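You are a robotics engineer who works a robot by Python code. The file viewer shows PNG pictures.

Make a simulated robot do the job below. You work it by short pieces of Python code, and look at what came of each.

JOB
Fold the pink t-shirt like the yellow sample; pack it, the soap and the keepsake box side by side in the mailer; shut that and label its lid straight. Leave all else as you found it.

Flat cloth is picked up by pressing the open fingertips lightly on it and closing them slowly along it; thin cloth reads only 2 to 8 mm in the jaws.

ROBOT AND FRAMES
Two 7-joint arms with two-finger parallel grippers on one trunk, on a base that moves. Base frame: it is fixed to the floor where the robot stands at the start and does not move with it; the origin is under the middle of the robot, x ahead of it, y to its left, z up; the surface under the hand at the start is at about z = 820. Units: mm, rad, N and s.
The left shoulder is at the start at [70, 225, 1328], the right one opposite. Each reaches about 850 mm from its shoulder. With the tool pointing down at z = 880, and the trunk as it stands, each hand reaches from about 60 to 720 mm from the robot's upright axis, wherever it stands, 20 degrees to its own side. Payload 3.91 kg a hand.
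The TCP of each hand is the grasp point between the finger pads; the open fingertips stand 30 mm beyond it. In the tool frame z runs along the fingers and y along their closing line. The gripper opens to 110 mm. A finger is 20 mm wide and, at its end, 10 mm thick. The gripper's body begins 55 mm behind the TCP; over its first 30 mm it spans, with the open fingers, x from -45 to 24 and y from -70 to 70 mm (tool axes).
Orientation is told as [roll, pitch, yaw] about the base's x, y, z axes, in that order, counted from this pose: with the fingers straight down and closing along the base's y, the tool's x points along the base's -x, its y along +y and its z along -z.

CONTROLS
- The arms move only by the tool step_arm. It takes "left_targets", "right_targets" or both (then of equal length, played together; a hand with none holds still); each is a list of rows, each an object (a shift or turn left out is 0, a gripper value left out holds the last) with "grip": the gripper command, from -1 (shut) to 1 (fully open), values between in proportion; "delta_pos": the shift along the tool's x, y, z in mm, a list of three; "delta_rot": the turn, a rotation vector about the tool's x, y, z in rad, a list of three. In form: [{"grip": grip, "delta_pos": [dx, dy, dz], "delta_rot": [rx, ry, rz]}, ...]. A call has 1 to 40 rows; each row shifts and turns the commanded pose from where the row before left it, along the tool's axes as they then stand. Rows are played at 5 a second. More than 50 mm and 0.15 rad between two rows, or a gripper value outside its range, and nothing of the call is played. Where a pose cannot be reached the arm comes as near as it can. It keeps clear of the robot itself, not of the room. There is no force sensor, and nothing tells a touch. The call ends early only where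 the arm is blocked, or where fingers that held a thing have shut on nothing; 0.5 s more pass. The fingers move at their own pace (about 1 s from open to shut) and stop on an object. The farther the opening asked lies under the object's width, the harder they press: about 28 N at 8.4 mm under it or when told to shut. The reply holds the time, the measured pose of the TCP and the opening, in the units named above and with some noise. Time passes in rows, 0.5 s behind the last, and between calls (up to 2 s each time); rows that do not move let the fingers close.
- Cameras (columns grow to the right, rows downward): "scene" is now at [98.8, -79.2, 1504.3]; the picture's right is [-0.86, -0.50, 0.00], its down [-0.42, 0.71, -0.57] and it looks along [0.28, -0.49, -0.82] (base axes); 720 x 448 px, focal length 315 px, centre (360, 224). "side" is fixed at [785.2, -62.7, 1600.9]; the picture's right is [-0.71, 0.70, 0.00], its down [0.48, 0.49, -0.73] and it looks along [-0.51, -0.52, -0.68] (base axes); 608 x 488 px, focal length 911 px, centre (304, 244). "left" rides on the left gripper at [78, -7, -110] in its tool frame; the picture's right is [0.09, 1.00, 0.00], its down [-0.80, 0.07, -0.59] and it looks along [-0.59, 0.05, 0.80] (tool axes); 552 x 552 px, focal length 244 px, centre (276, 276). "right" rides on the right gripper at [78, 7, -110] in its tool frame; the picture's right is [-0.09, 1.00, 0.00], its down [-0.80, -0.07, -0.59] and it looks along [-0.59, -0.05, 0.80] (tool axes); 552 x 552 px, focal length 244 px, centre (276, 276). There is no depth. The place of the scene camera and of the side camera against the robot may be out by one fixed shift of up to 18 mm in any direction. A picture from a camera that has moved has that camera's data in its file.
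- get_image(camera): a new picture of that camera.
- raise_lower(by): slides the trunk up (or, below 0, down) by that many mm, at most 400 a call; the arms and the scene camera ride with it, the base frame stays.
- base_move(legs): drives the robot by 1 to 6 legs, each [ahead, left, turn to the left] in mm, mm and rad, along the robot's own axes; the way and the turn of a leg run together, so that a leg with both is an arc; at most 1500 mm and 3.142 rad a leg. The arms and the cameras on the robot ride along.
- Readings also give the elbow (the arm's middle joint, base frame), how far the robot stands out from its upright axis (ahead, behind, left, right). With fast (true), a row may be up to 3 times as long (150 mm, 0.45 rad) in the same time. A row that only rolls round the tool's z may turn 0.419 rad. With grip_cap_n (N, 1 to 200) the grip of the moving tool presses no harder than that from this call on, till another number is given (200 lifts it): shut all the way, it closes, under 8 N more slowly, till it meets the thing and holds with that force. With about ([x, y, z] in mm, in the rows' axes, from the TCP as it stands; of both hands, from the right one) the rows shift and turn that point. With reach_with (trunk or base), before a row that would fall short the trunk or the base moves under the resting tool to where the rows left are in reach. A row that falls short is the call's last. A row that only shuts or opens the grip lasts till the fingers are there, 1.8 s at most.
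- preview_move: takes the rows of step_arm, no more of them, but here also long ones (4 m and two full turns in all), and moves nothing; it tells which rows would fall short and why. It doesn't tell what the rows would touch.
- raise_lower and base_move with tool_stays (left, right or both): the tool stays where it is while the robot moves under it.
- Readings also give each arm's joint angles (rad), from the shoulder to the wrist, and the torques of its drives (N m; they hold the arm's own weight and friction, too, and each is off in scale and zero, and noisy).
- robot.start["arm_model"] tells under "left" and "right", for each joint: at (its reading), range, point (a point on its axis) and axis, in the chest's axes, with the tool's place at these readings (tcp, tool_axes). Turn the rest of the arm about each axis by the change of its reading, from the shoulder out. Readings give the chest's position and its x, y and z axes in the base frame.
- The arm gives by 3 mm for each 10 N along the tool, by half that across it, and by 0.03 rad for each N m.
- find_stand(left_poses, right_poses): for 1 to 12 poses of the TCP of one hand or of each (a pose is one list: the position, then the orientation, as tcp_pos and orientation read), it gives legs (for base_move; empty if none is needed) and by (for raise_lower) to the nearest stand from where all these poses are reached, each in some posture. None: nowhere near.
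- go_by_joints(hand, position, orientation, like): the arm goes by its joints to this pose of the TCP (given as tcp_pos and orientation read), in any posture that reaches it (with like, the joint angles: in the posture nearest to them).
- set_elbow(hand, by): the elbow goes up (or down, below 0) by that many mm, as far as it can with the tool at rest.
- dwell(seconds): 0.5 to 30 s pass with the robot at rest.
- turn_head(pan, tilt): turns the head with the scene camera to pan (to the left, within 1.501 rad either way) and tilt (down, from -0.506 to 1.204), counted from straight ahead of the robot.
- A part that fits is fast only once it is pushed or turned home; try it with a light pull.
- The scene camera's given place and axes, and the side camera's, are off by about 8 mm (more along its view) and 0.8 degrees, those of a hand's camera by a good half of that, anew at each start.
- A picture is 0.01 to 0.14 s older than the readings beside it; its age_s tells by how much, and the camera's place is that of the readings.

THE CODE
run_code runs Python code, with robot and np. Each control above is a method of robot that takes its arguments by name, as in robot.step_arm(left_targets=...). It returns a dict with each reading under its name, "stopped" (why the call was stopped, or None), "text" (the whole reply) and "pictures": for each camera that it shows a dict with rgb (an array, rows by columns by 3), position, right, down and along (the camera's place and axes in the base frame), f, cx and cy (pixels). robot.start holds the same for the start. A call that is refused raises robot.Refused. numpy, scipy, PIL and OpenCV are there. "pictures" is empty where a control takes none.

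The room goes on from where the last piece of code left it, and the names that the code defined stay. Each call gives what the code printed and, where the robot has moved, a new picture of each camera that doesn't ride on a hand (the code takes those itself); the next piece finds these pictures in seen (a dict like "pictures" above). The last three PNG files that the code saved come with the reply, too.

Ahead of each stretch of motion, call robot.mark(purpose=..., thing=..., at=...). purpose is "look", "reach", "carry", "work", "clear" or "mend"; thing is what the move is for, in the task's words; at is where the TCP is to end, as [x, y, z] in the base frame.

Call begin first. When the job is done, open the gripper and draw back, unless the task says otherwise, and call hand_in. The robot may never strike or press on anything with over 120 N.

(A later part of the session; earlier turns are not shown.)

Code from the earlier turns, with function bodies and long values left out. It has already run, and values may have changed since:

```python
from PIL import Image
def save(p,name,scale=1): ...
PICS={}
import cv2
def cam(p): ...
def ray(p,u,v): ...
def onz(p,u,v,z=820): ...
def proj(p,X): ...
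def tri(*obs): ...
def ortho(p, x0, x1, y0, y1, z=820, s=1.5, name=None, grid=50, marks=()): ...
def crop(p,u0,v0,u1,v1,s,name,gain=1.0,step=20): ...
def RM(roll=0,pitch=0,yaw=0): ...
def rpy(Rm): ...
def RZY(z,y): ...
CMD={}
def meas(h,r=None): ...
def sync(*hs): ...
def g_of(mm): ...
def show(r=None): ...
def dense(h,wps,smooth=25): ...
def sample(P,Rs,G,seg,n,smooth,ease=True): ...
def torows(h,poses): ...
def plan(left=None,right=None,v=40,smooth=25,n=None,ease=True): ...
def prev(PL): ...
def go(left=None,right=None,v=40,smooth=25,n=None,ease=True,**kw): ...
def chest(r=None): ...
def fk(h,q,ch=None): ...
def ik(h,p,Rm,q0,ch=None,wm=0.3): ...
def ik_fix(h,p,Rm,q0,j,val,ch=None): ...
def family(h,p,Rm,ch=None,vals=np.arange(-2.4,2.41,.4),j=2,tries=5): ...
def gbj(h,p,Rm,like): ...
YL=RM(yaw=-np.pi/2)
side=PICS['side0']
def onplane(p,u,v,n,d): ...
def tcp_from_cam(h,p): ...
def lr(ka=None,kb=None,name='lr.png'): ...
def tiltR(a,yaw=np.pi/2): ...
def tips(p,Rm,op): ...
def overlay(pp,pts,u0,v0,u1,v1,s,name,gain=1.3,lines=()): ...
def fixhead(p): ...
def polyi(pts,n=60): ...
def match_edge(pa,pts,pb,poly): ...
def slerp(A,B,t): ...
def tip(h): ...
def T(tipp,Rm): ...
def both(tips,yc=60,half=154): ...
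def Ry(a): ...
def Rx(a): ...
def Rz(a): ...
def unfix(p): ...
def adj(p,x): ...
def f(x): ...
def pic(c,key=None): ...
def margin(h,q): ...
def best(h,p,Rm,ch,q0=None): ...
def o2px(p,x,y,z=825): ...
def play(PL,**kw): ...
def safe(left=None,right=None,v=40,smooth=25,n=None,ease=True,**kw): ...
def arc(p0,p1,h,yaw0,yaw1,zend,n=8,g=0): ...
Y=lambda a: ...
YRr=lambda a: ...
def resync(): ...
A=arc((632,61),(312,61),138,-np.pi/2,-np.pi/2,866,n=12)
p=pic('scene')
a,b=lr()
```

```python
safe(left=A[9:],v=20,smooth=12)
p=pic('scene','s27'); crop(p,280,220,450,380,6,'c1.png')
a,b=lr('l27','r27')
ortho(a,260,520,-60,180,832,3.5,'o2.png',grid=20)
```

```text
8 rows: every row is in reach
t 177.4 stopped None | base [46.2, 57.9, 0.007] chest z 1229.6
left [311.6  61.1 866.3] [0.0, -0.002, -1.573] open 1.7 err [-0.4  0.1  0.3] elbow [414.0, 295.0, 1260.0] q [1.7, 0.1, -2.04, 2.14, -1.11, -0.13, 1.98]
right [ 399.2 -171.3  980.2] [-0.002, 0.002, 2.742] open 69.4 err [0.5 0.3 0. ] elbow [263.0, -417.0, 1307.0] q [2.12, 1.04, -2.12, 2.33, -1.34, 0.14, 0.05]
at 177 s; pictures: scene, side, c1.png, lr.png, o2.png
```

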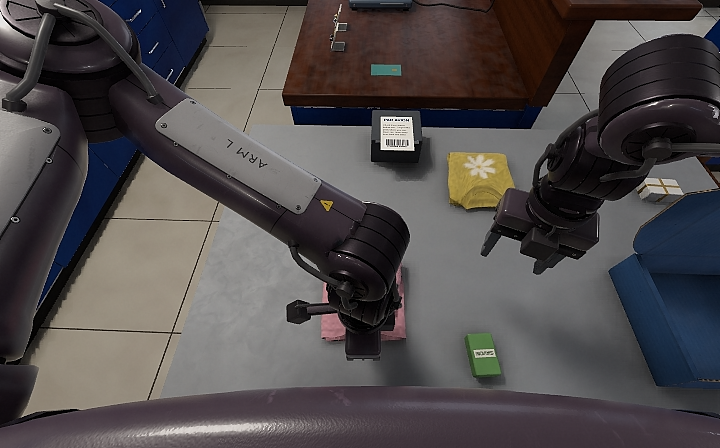

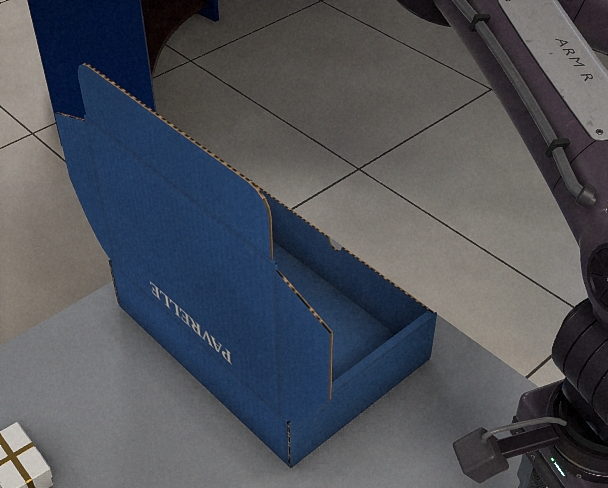

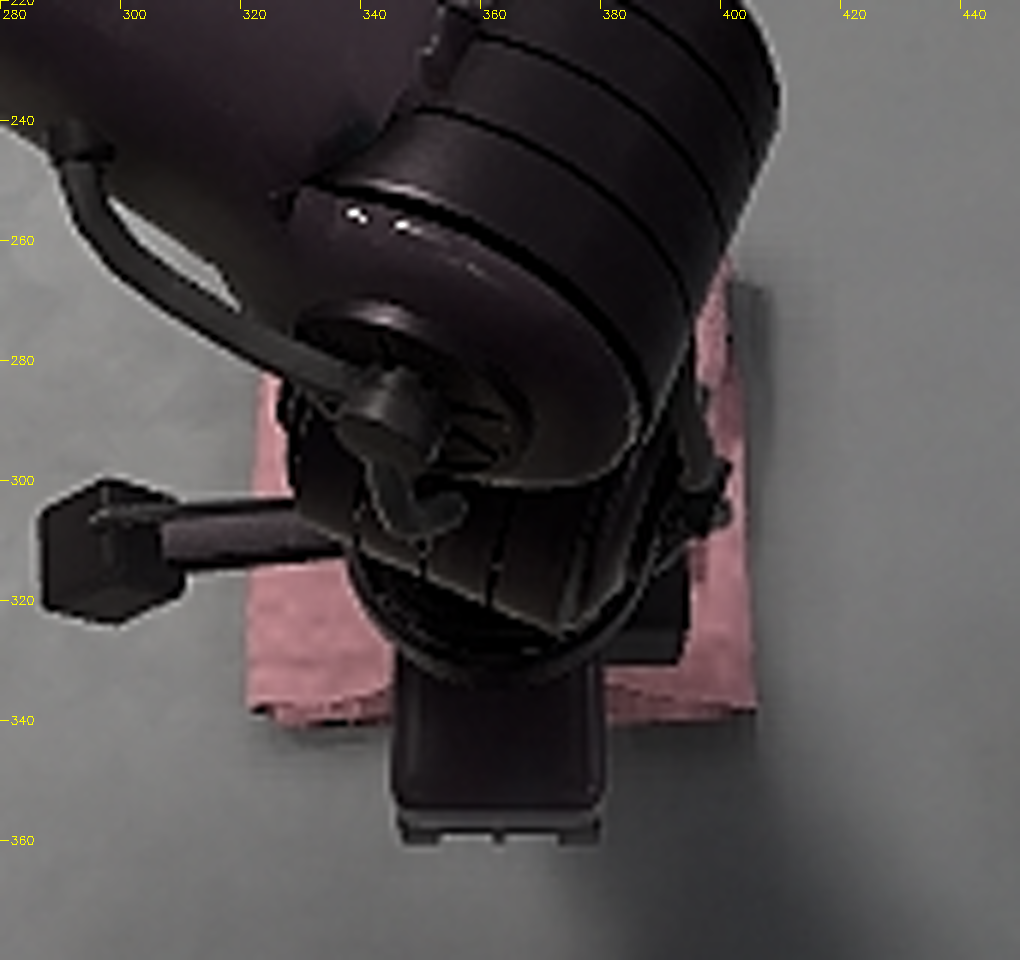

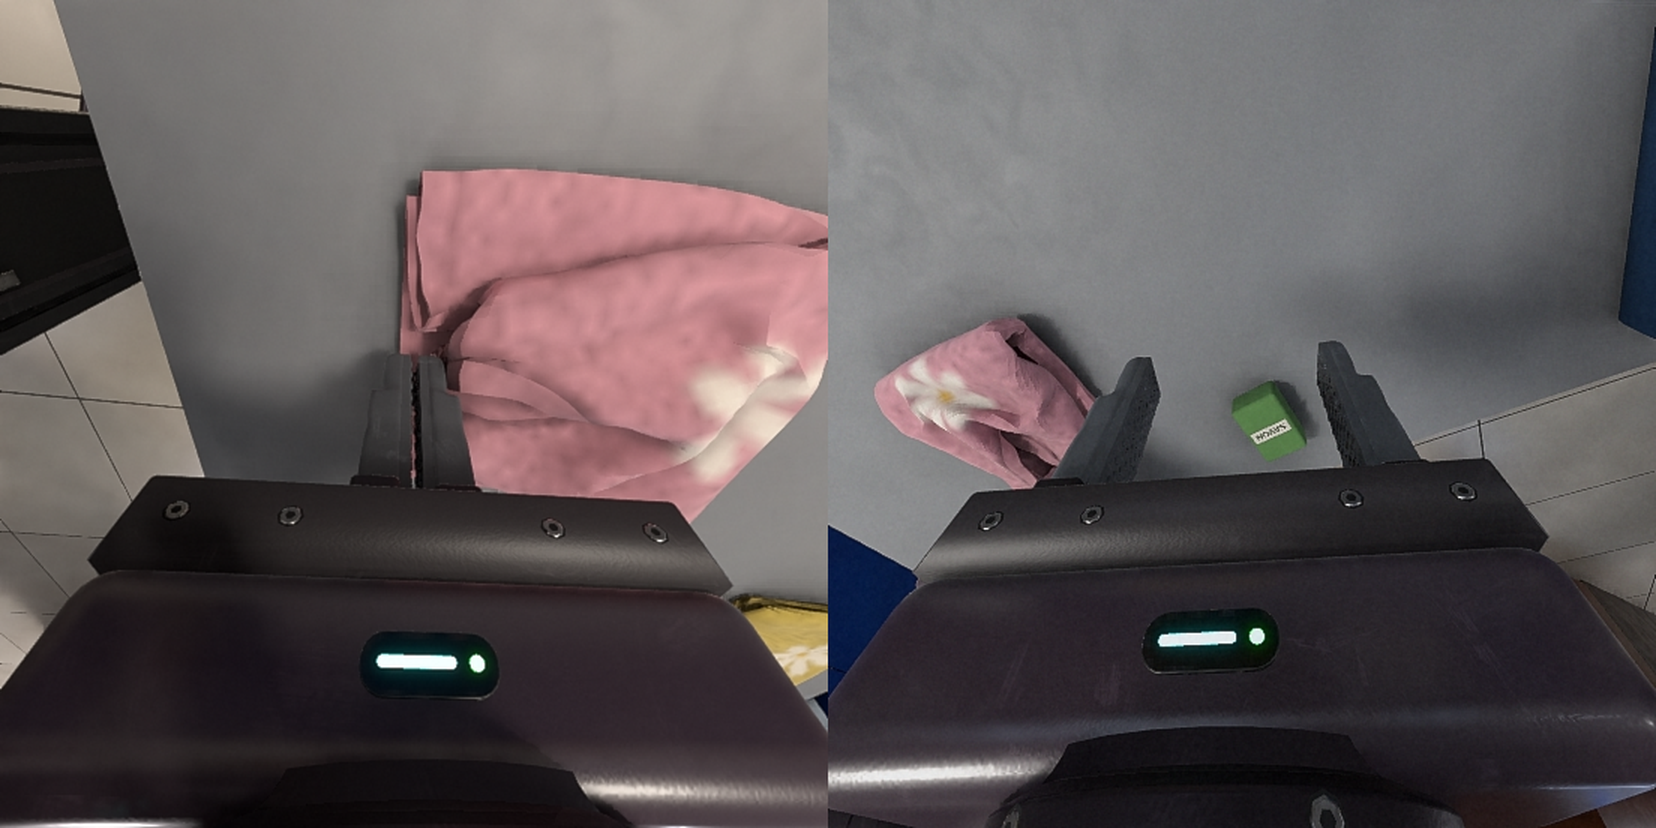

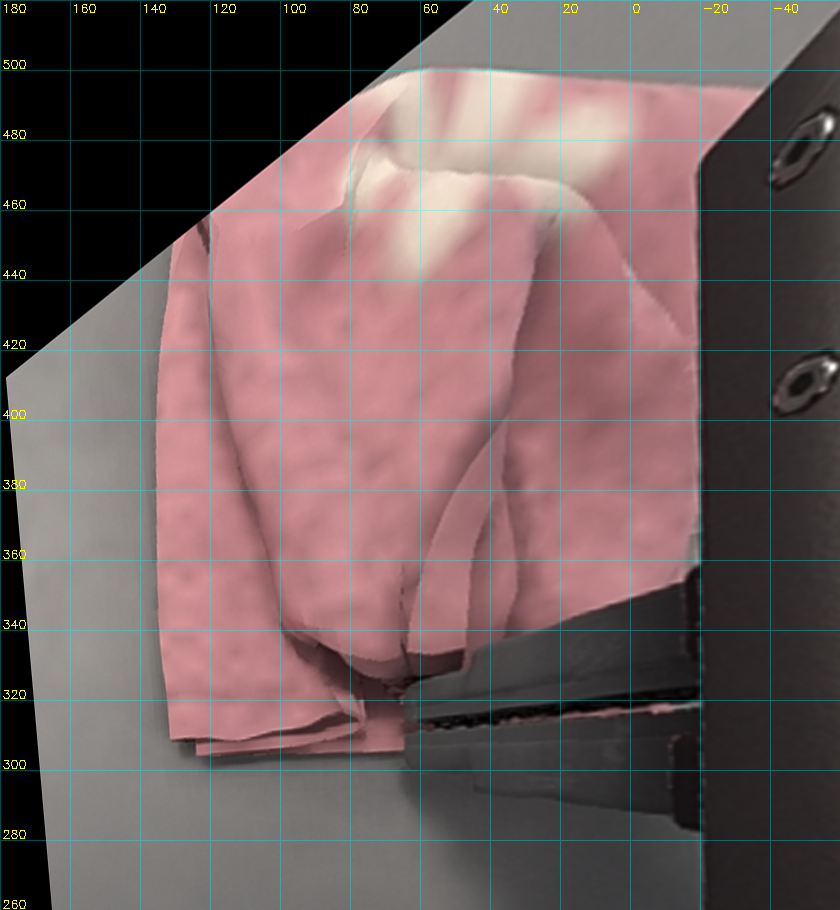

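```python
robot.mark(purpose='clear',thing='pink t-shirt',at=[330,180,950])
go(left=[((306,61,860),YL,0)],n=1)
go(left=[((300,61,859),YL,26)],n=2)
safe(left=[((280,61,860),YL,26),((280,75,905),YL,28),((340,185,950),YL,30)],v=35,smooth=12)
p=pic('scene','s28'); crop(p,280,220,450,380,6,'c1.png')
a,b=lr('l28','r28')
i1=ortho(a,260,520,-40,160,835,3.3,None,grid=20);i2=ortho(p,260,520,-40,160,835,3.3,None,grid=20)
Image.fromarray(np.hstack([i1,i2])).save('o2.png')
```

```text
t 177.8 stopped None | base [46.2, 57.9, 0.007] chest z 1229.5
left [305.1  61.3 860.4] [0.0, 0.0, -1.573] open 1.7 err [-0.9  0.3  0.4] elbow [414.0, 291.0, 1255.0] q [1.69, 0.09, -2.05, 2.14, -1.1, -0.15, 1.99]
right [ 399.1 -171.4  980.2] [-0.002, 0.002, 2.742] open 69.4 err [0.4 0.2 0. ] elbow [263.0, -417.0, 1307.0] q [2.12, 1.04, -2.12, 2.33, -1.34, 0.14, 0.05]
t 179.1 stopped None | base [46.2, 57.9, 0.007] chest z 1229.6
left [299.   61.6 859.8] [-0.002, 0.0, -1.573] open 25.8 err [-1.   0.6  0.8] elbow [415.0, 289.0, 1253.0] q [1.68, 0.08, -2.05, 2.15, -1.11, -0.16, 2.0]
right [ 399.2 -171.3  980.2] [-0.002, 0.002, 2.742] open 69.4 err [0.5 0.3 0. ] elbow [263.0, -417.0, 1307.0] q [2.12, 1.04, -2.12, 2.33, -1.34, 0.14, 0.05]
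8 rows: every row is in reach
t 181.3 stopped None | base [46.2, 57.9, 0.007] chest z 1227.7
left [338.8 185.7 950.2] [-0.004, 0.0, -1.573] open 28.9 err [-1.2  0.7  0.2] elbow [346.0, 454.0, 1318.0] q [1.98, 0.66, -2.03, 2.45, -1.2, 0.06, 1.72]
right [ 399.3 -170.9  980.3] [0.0, 0.002, 2.742] open 69.4 err [0.6 0.7 0.1] elbow [262.0, -418.0, 1305.0] q [2.12, 1.04, -2.11, 2.33, -1.35, 0.15, 0.05]
at 181 s; pictures: scene, side, c1.png, lr.png, o2.png
```

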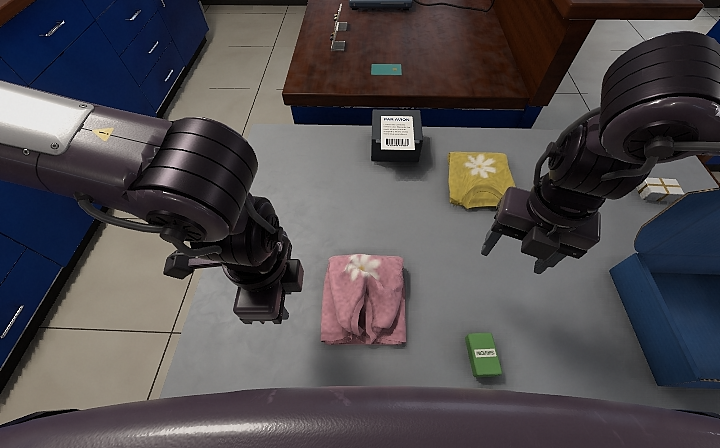

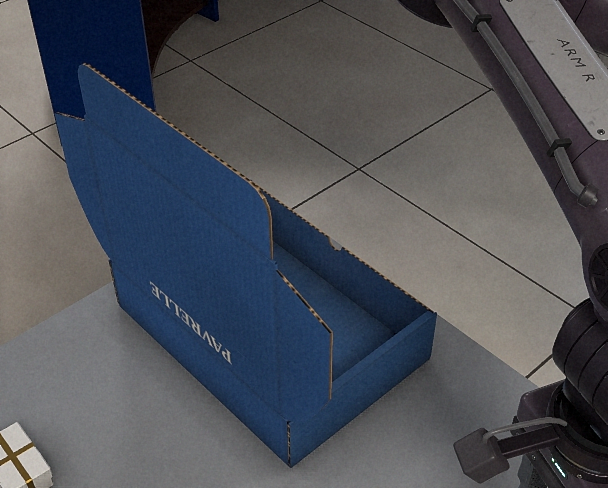

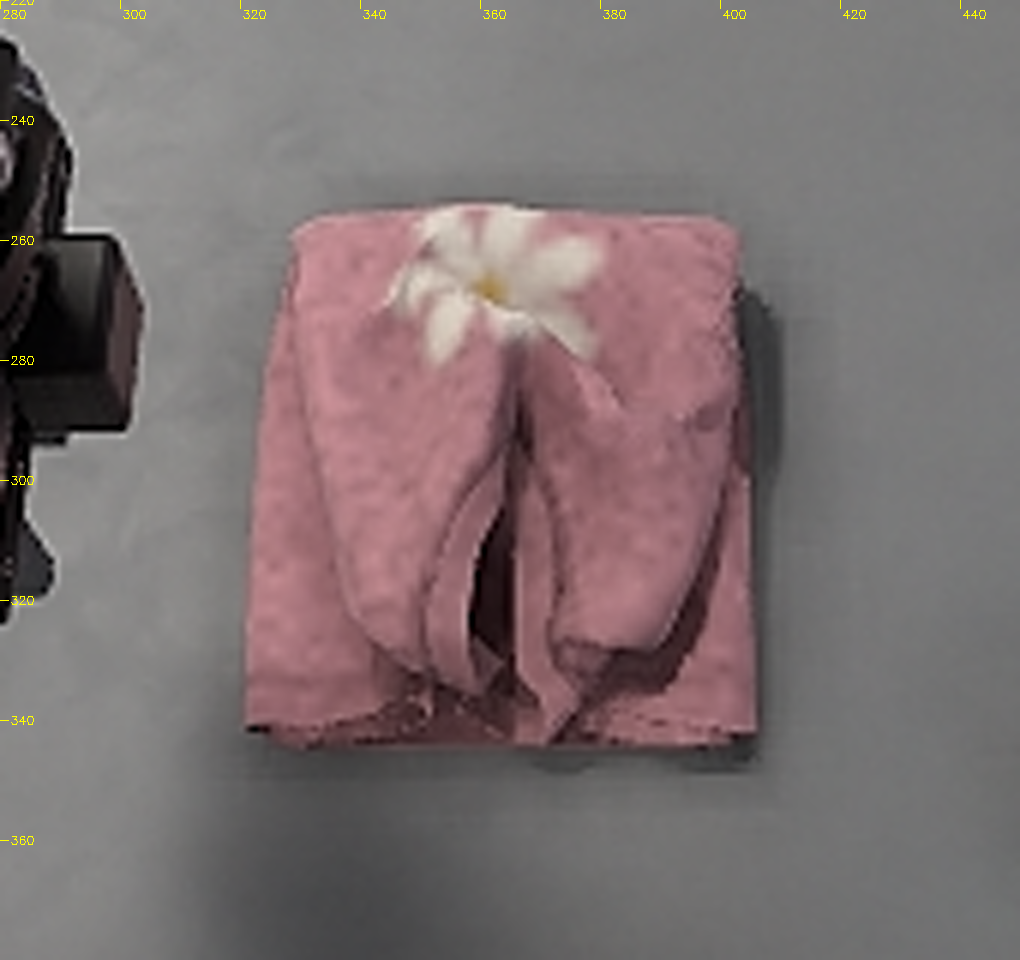

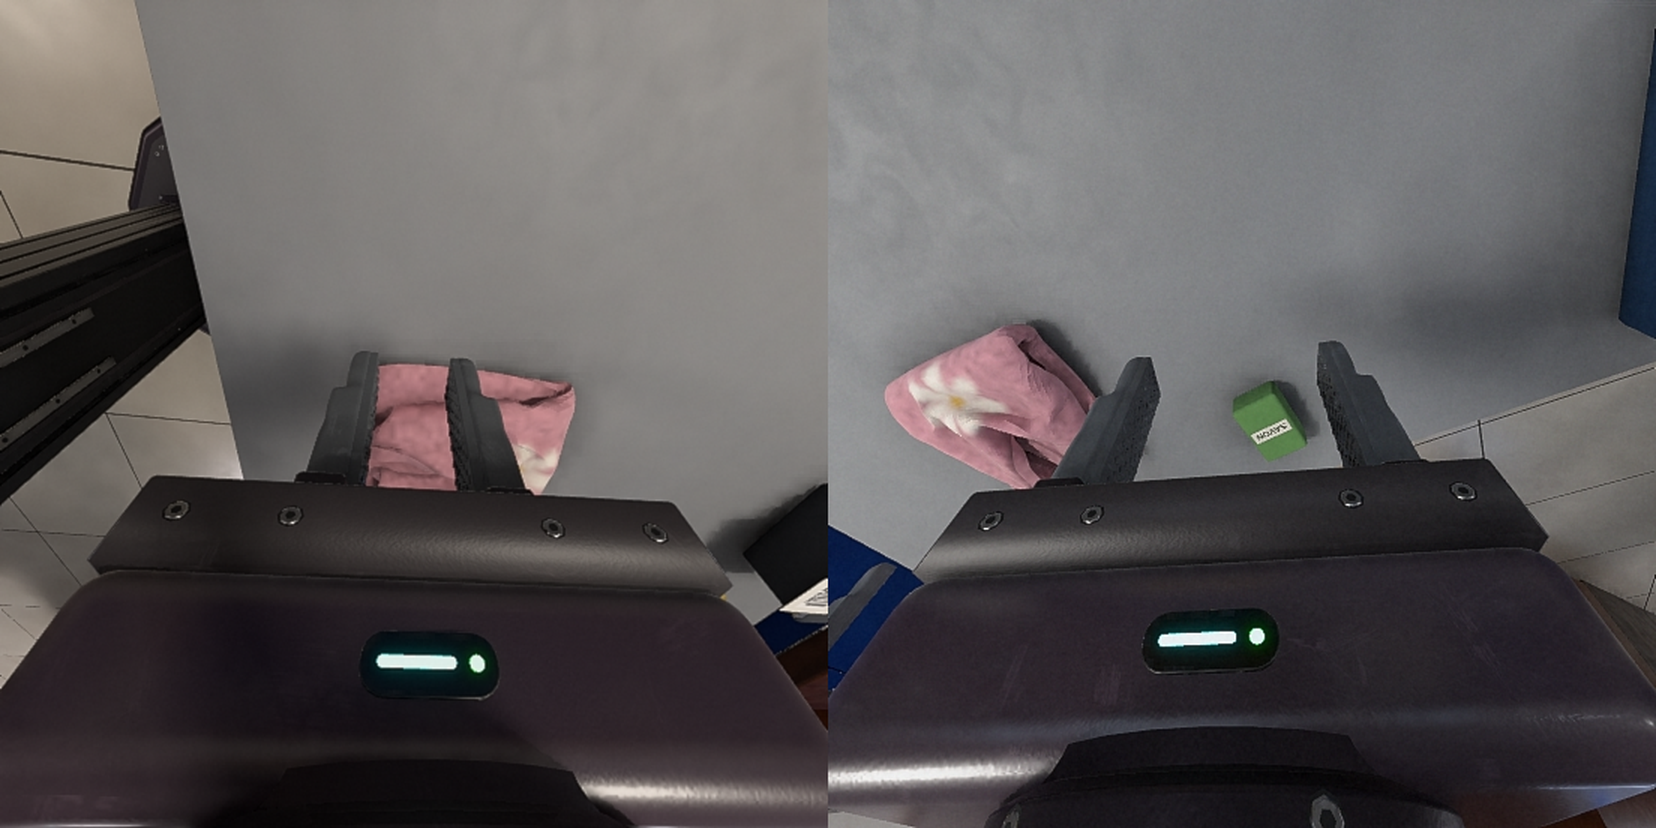

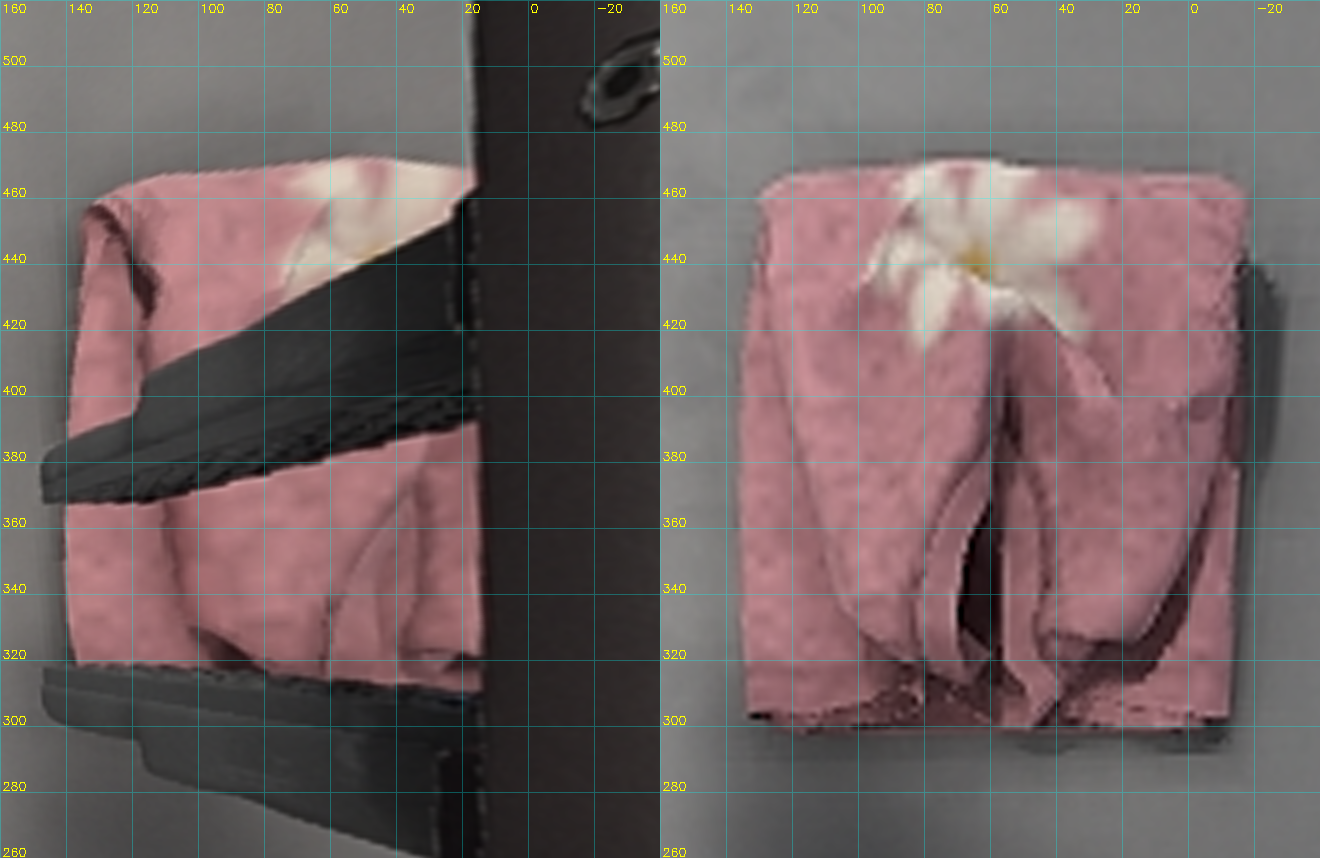

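```python
robot.mark(purpose='work',thing='pink t-shirt',at=[333,62,864])
safe(left=[((335,90,930),Y(.2),0),((333,62,905),Y(0),0),((333,62,864),Y(0),0)],v=40,smooth=15)
a=pic('left'); i1=np.array(a['rgb'])
go(left=[((330,62,863),Y(0),72)],n=7,ease=False)
a=pic('left'); Image.fromarray(np.hstack([i1,a['rgb']])).resize((1656,828)).save('lr.png')
ortho(a,260,520,-40,160,835,3.3,'o2.png',grid=20)
```

```text
17 rows: every row is in reach
t 185.1 stopped None | base [46.2, 57.9, 0.007] chest z 1228.0
left [332.6  62.5 864.3] [-0.004, 0.002, 3.142] open 0.0 err [-0.4  0.5  0.3] elbow [409.0, 286.0, 1289.0] q [1.81, 0.06, -2.13, 2.1, -0.99, -0.06, 0.38]
right [ 399.2 -171.2  980.3] [-0.002, 0.002, 2.742] open 69.4 err [0.5 0.4 0.1] elbow [262.0, -418.0, 1306.0] q [2.12, 1.04, -2.11, 2.33, -1.35, 0.15, 0.05]
t 198.0 stopped None | base [46.2, 57.9, 0.007] chest z 1228.0
left [329.5  61.5 864. ] [-0.005, 0.005, 3.142] open 71.7 err [-0.5 -0.5  1. ] elbow [410.0, 284.0, 1288.0] q [1.81, 0.06, -2.13, 2.11, -0.99, -0.06, 0.39]
right [ 399.1 -171.4  980.2] [-0.002, 0.002, 2.742] open 69.4 err [0.4 0.2 0. ] elbow [262.0, -418.0, 1306.0] q [2.12, 1.04, -2.11, 2.33, -1.35, 0.15, 0.05]
at 198 s; pictures: scene, side, lr.png, o2.png
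```

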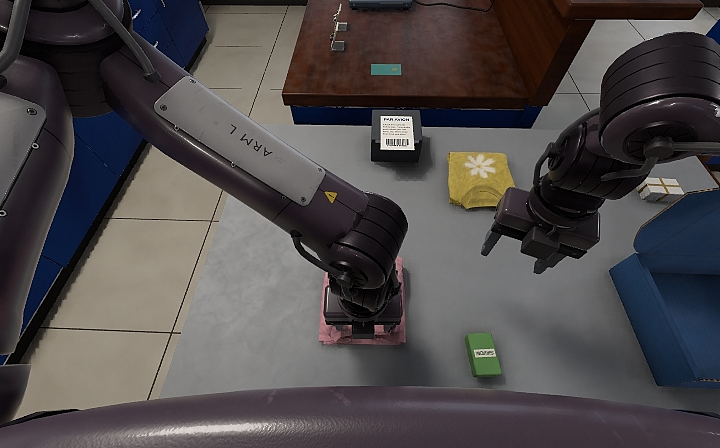

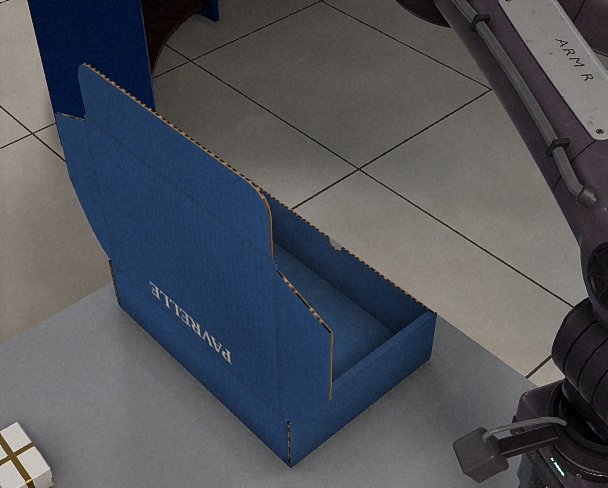

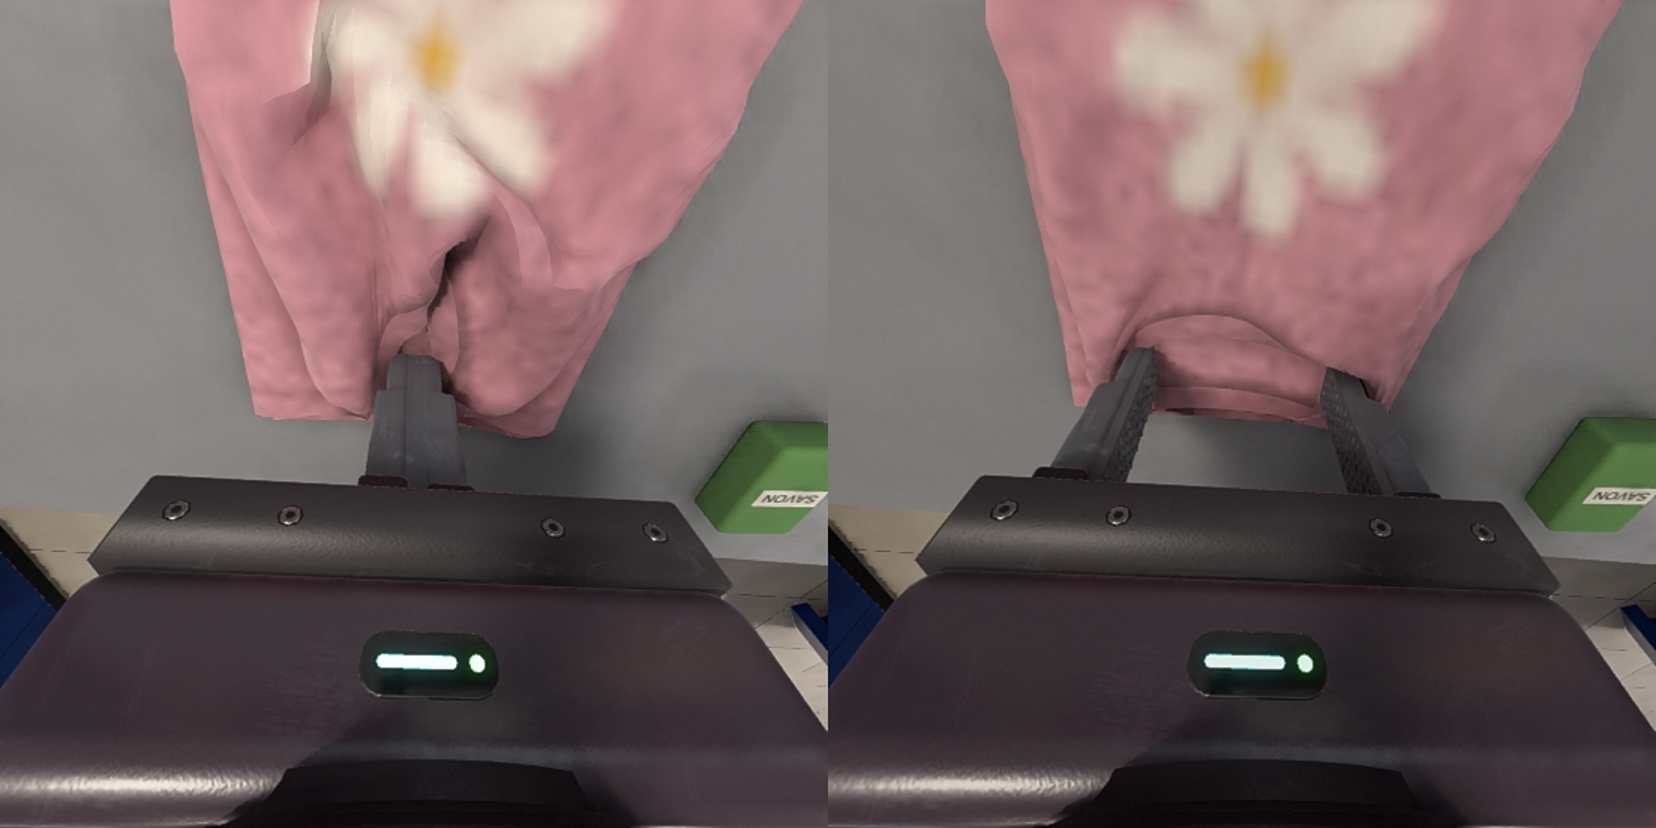

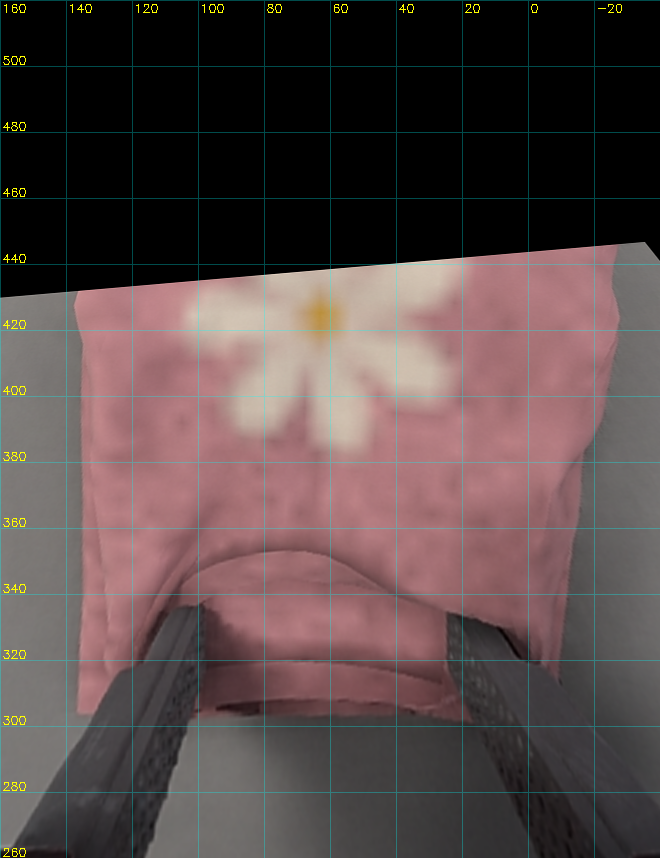

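```python
go(left=[((321,62,864),Y(0),72)],n=2)
robot.mark(purpose='clear',thing='pink t-shirt',at=[340,175,955])
safe(left=[((316,62,905),Y(0),66),((340,175,955),RM(yaw=-2.3),40)],v=40,smooth=15)
p=pic('scene','s29'); crop(p,280,220,450,380,6,'c1.png')
a,b=lr('l29','r29')
i1=ortho(a,260,520,-40,160,840,3.3,None,grid=20);i2=ortho(p,260,520,-40,160,840,3.3,None,grid=20)
Image.fromarray(np.hstack([i1,i2])).save('o2.png')
```

```text
t 198.8 stopped None | base [46.2, 57.9, 0.007] chest z 1228.0
left [320.5  62.4 865.5] [-0.005, 0.005, -3.142] open 71.7 err [-0.5  0.4  1.5] elbow [410.0, 282.0, 1288.0] q [1.81, 0.05, -2.12, 2.13, -1.0, -0.07, 0.42]
right [ 399.1 -171.4  980.2] [-0.002, 0.002, 2.742] open 69.4 err [0.4 0.2 0. ] elbow [262.0, -418.0, 1306.0] q [2.12, 1.04, -2.11, 2.33, -1.35, 0.15, 0.05]
11 rows: every row is in reach
t 201.4 stopped None | base [46.2, 57.9, 0.007] chest z 1228.5
left [339.8 175.4 956.2] [0.0, -0.002, -2.297] open 39.8 err [-0.2  0.4  1.2] elbow [350.0, 441.0, 1331.0] q [2.02, 0.61, -2.04, 2.44, -1.17, 0.09, 1.03]
right [ 399.2 -170.8  980.3] [0.0, 0.002, 2.742] open 69.4 err [0.5 0.8 0.1] elbow [262.0, -418.0, 1306.0] q [2.12, 1.04, -2.12, 2.33, -1.34, 0.15, 0.05]
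at 201 s; pictures: scene, side, c1.png, lr.png, o2.png
```

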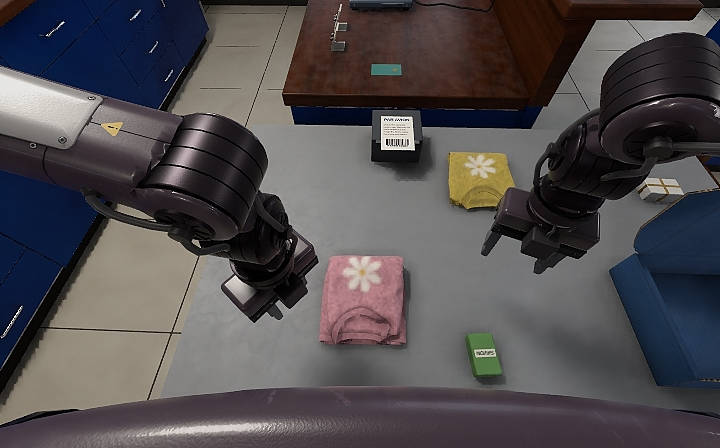

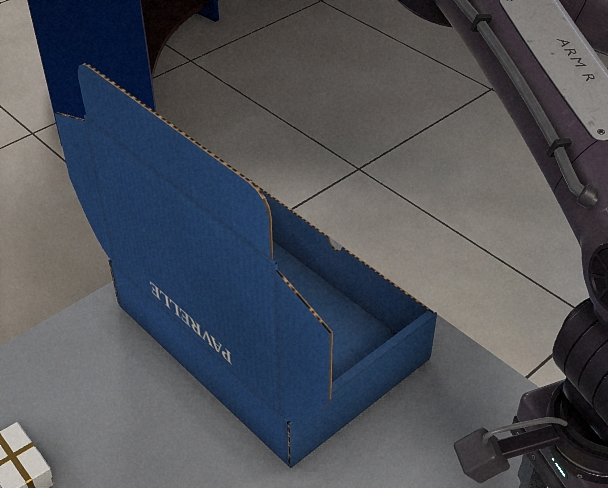

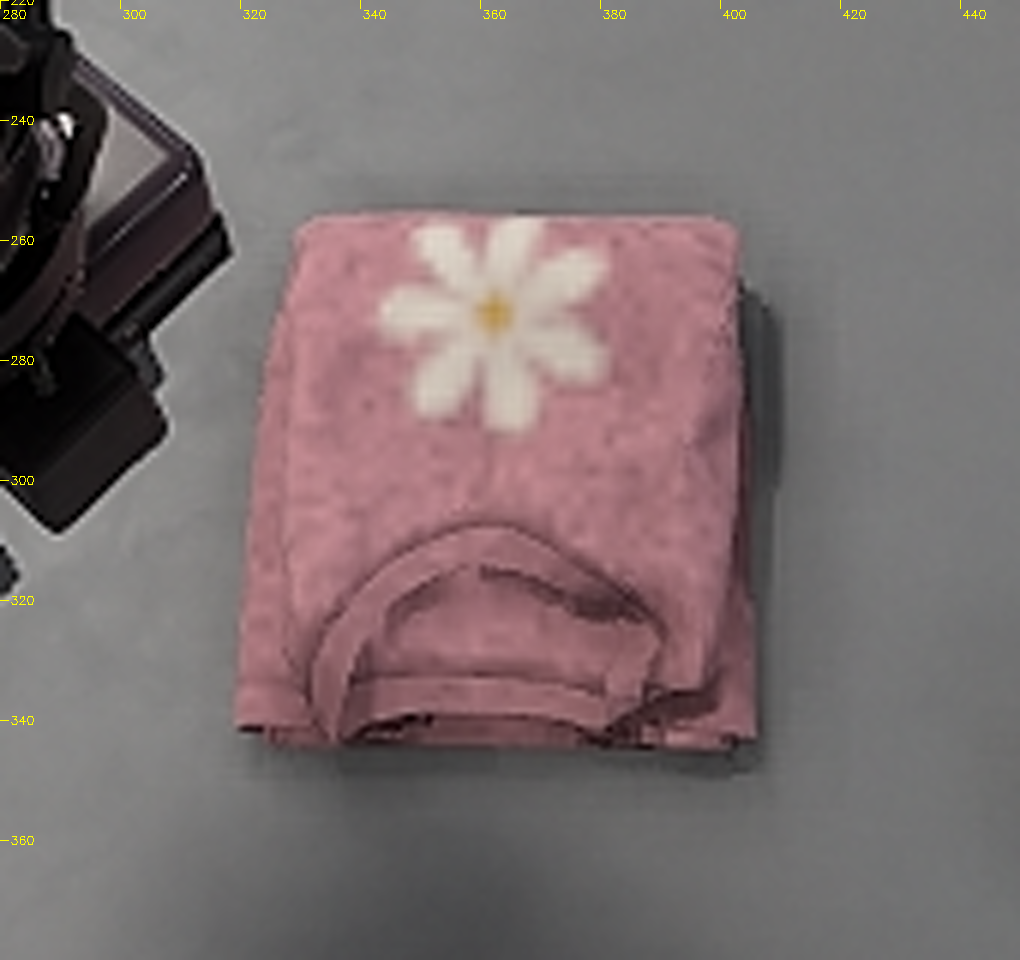

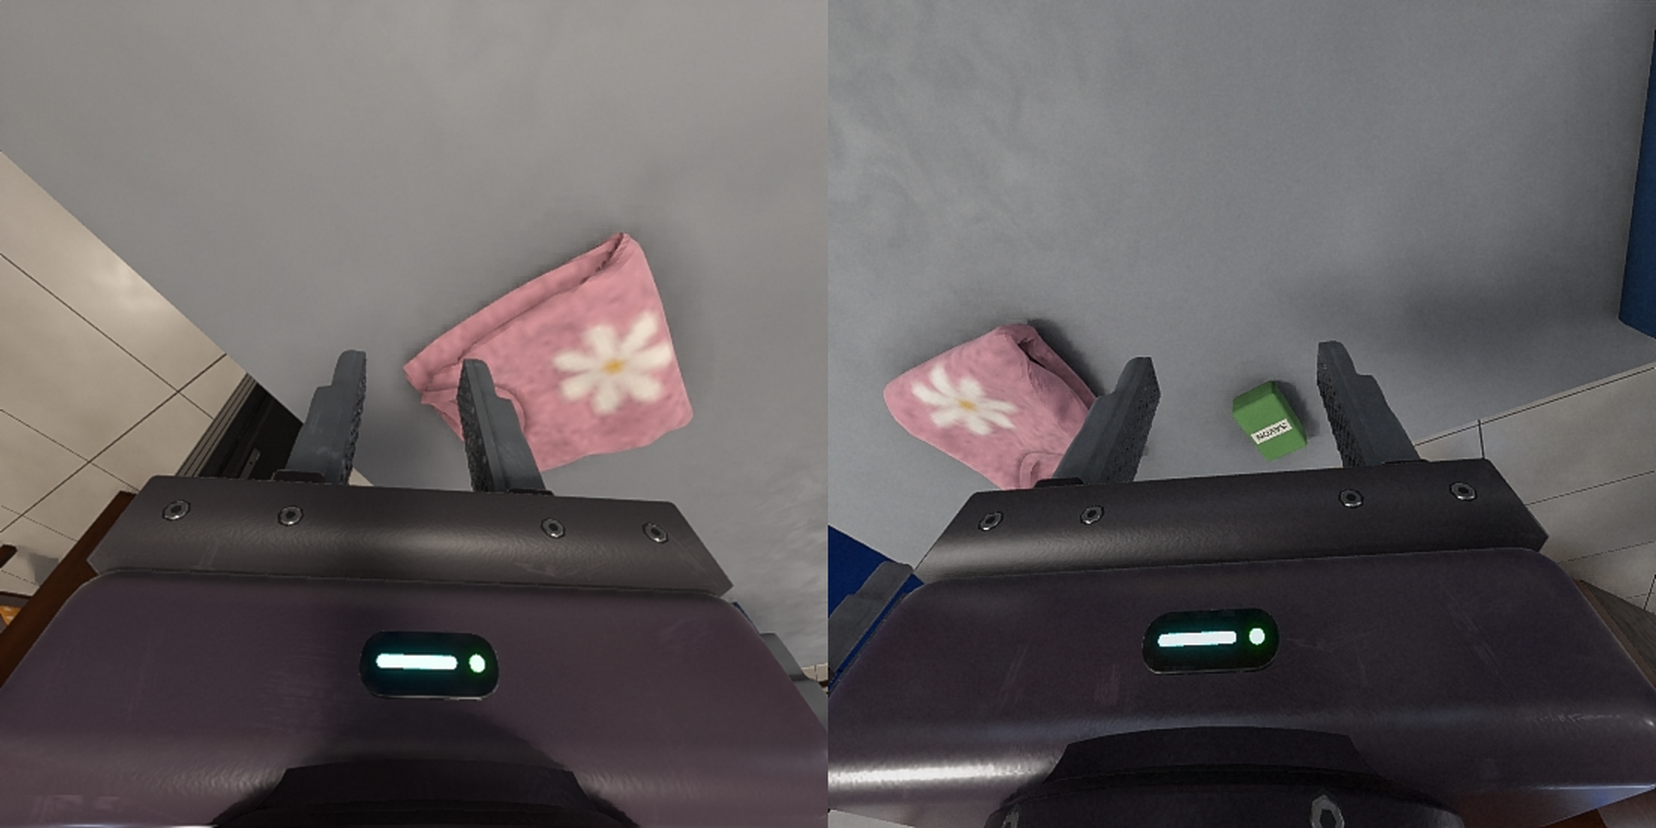

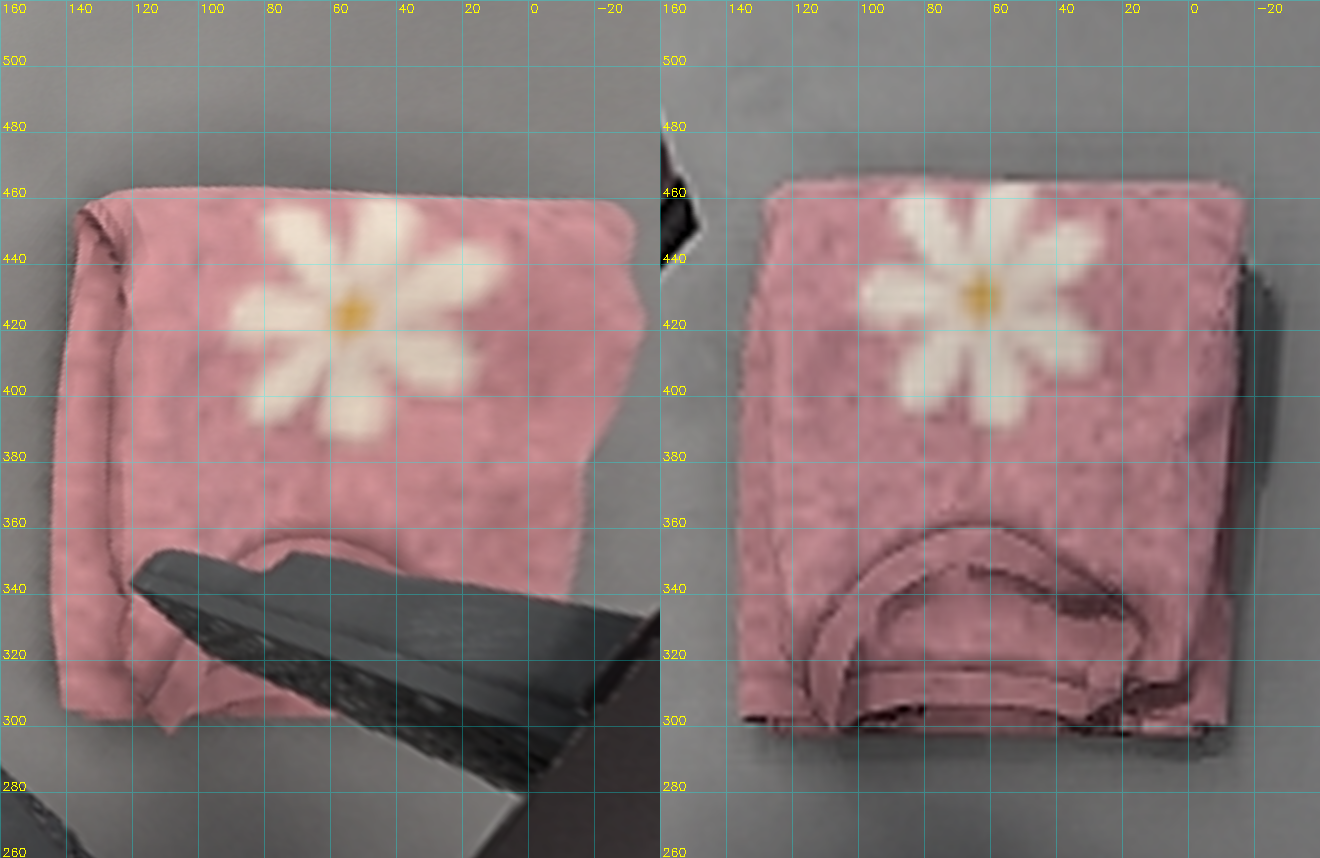

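```python
s29,r29,l29=PICS['s29'],PICS['r29'],PICS['l29']
crop(r29,255,240,335,320,9,'c1.png',step=10)
i1=crop(s29,455,325,515,385,9,None,step=10); i2=crop(s29,630,160,690,220,9,None,step=10); Image.fromarray(np.hstack([i1,i2])).save('c2.png')
i1=crop(PICS['r5'],355,0,475,100,5,None,step=10); i2=crop(side,0,388,120,488,5,None,step=10); Image.fromarray(np.hstack([i1,i2])).save('c3.png')
print(tri((s29,362.3,272.3),(l29,410,244),(r29,93,269.5)))
```

```text
(array([423.87,  63.04, 852.06]), [0.5449989336629616, 0.9700655381774526, 0.5539204552765329])
at 201 s; pictures: c1.png, c2.png, c3.png
```

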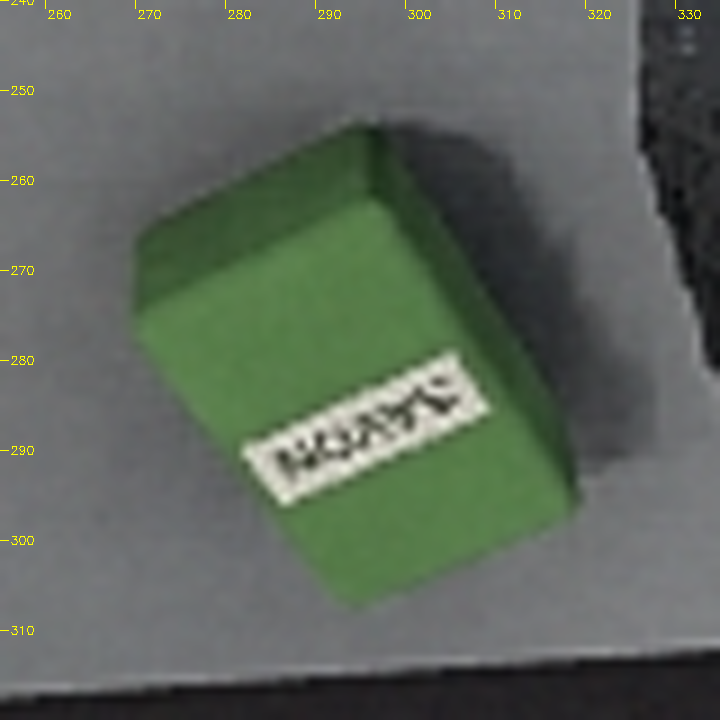

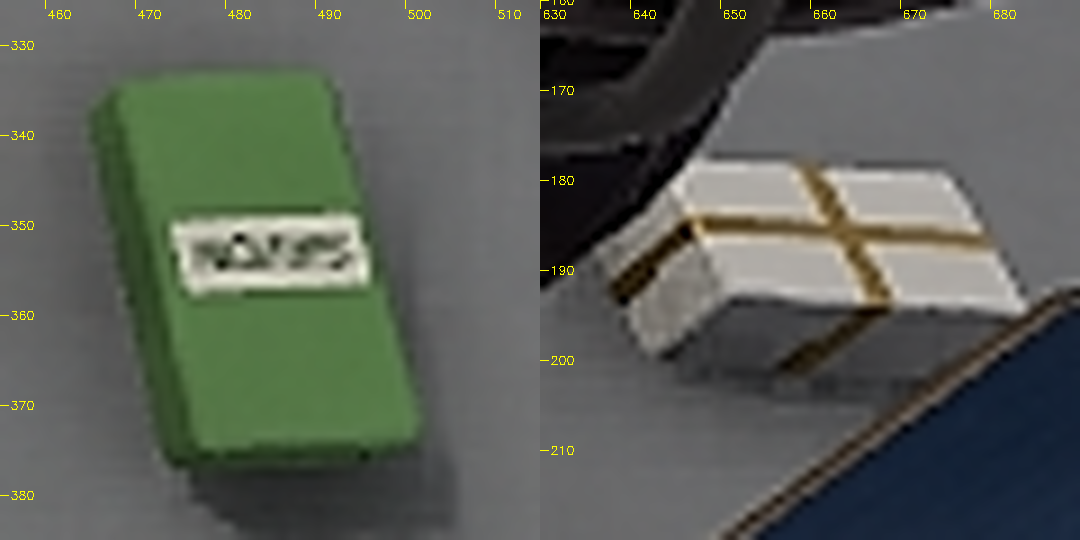

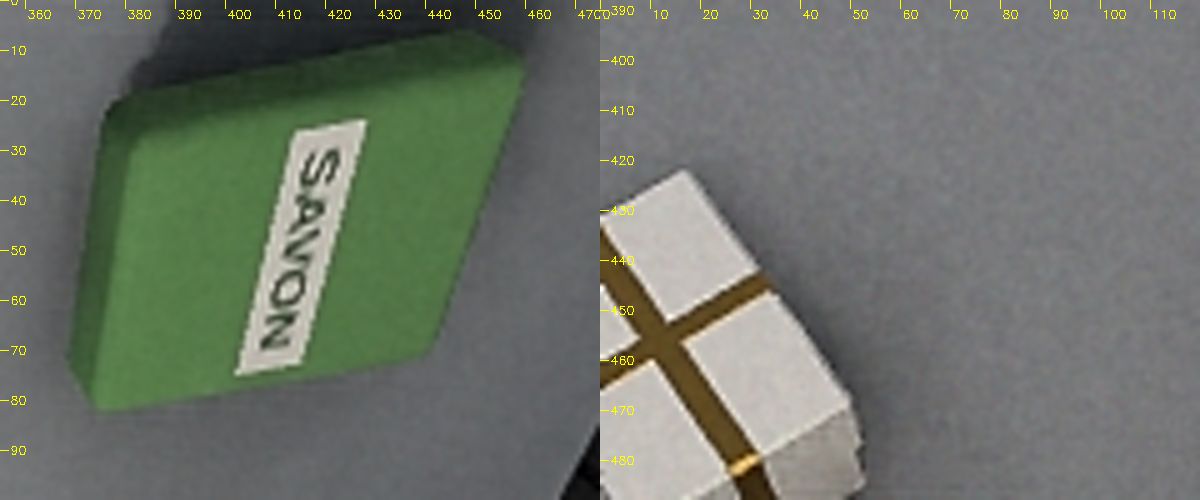

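```python
def tile(items,name,s=8,half=30,gain=1.3,cols=3):
    ims=[]
    for k,u,v in items:
        p=PICS[k];H,W=p['rgb'].shape[:2]
        u0=int(np.clip(u-half,0,W-2*half));v0=int(np.clip(v-half,0,H-2*half))
        im=crop(p,u0,v0,u0+2*half,v0+2*half,s,None,gain,step=10); cv2.putText(im,k,(im.shape[1]-60,im.shape[0]-10),cv2.FONT_HERSHEY_SIMPLEX,.7,(0,255,255),2); ims.append(im)
    while len(ims)%cols: ims.append(np.zeros_like(ims[0]))
    Image.fromarray(np.vstack([np.hstack(ims[i:i+cols]) for i in range(0,len(ims),cols)])).save(name)
PICS['side1']=robot.get_image(camera='side')['pictures']['side']
tile([('l23',487,332),('l21',374,294),('r0',528,90),('r9',326,98),('l9',234,245),('l5',213,272)],'c1.png',s=8)
tile([('r9',55,210),('l9',438,240),('l5',415,258),('l4',437,310),('s29',396,133),('s3',370,150)],'c2.png',s=6,half=42)
crop(PICS['r0'],0,30,300,310,3.6,'c3.png',gain=1.6)
```

```text
at 201 s; pictures: c1.png, c2.png, c3.png
```

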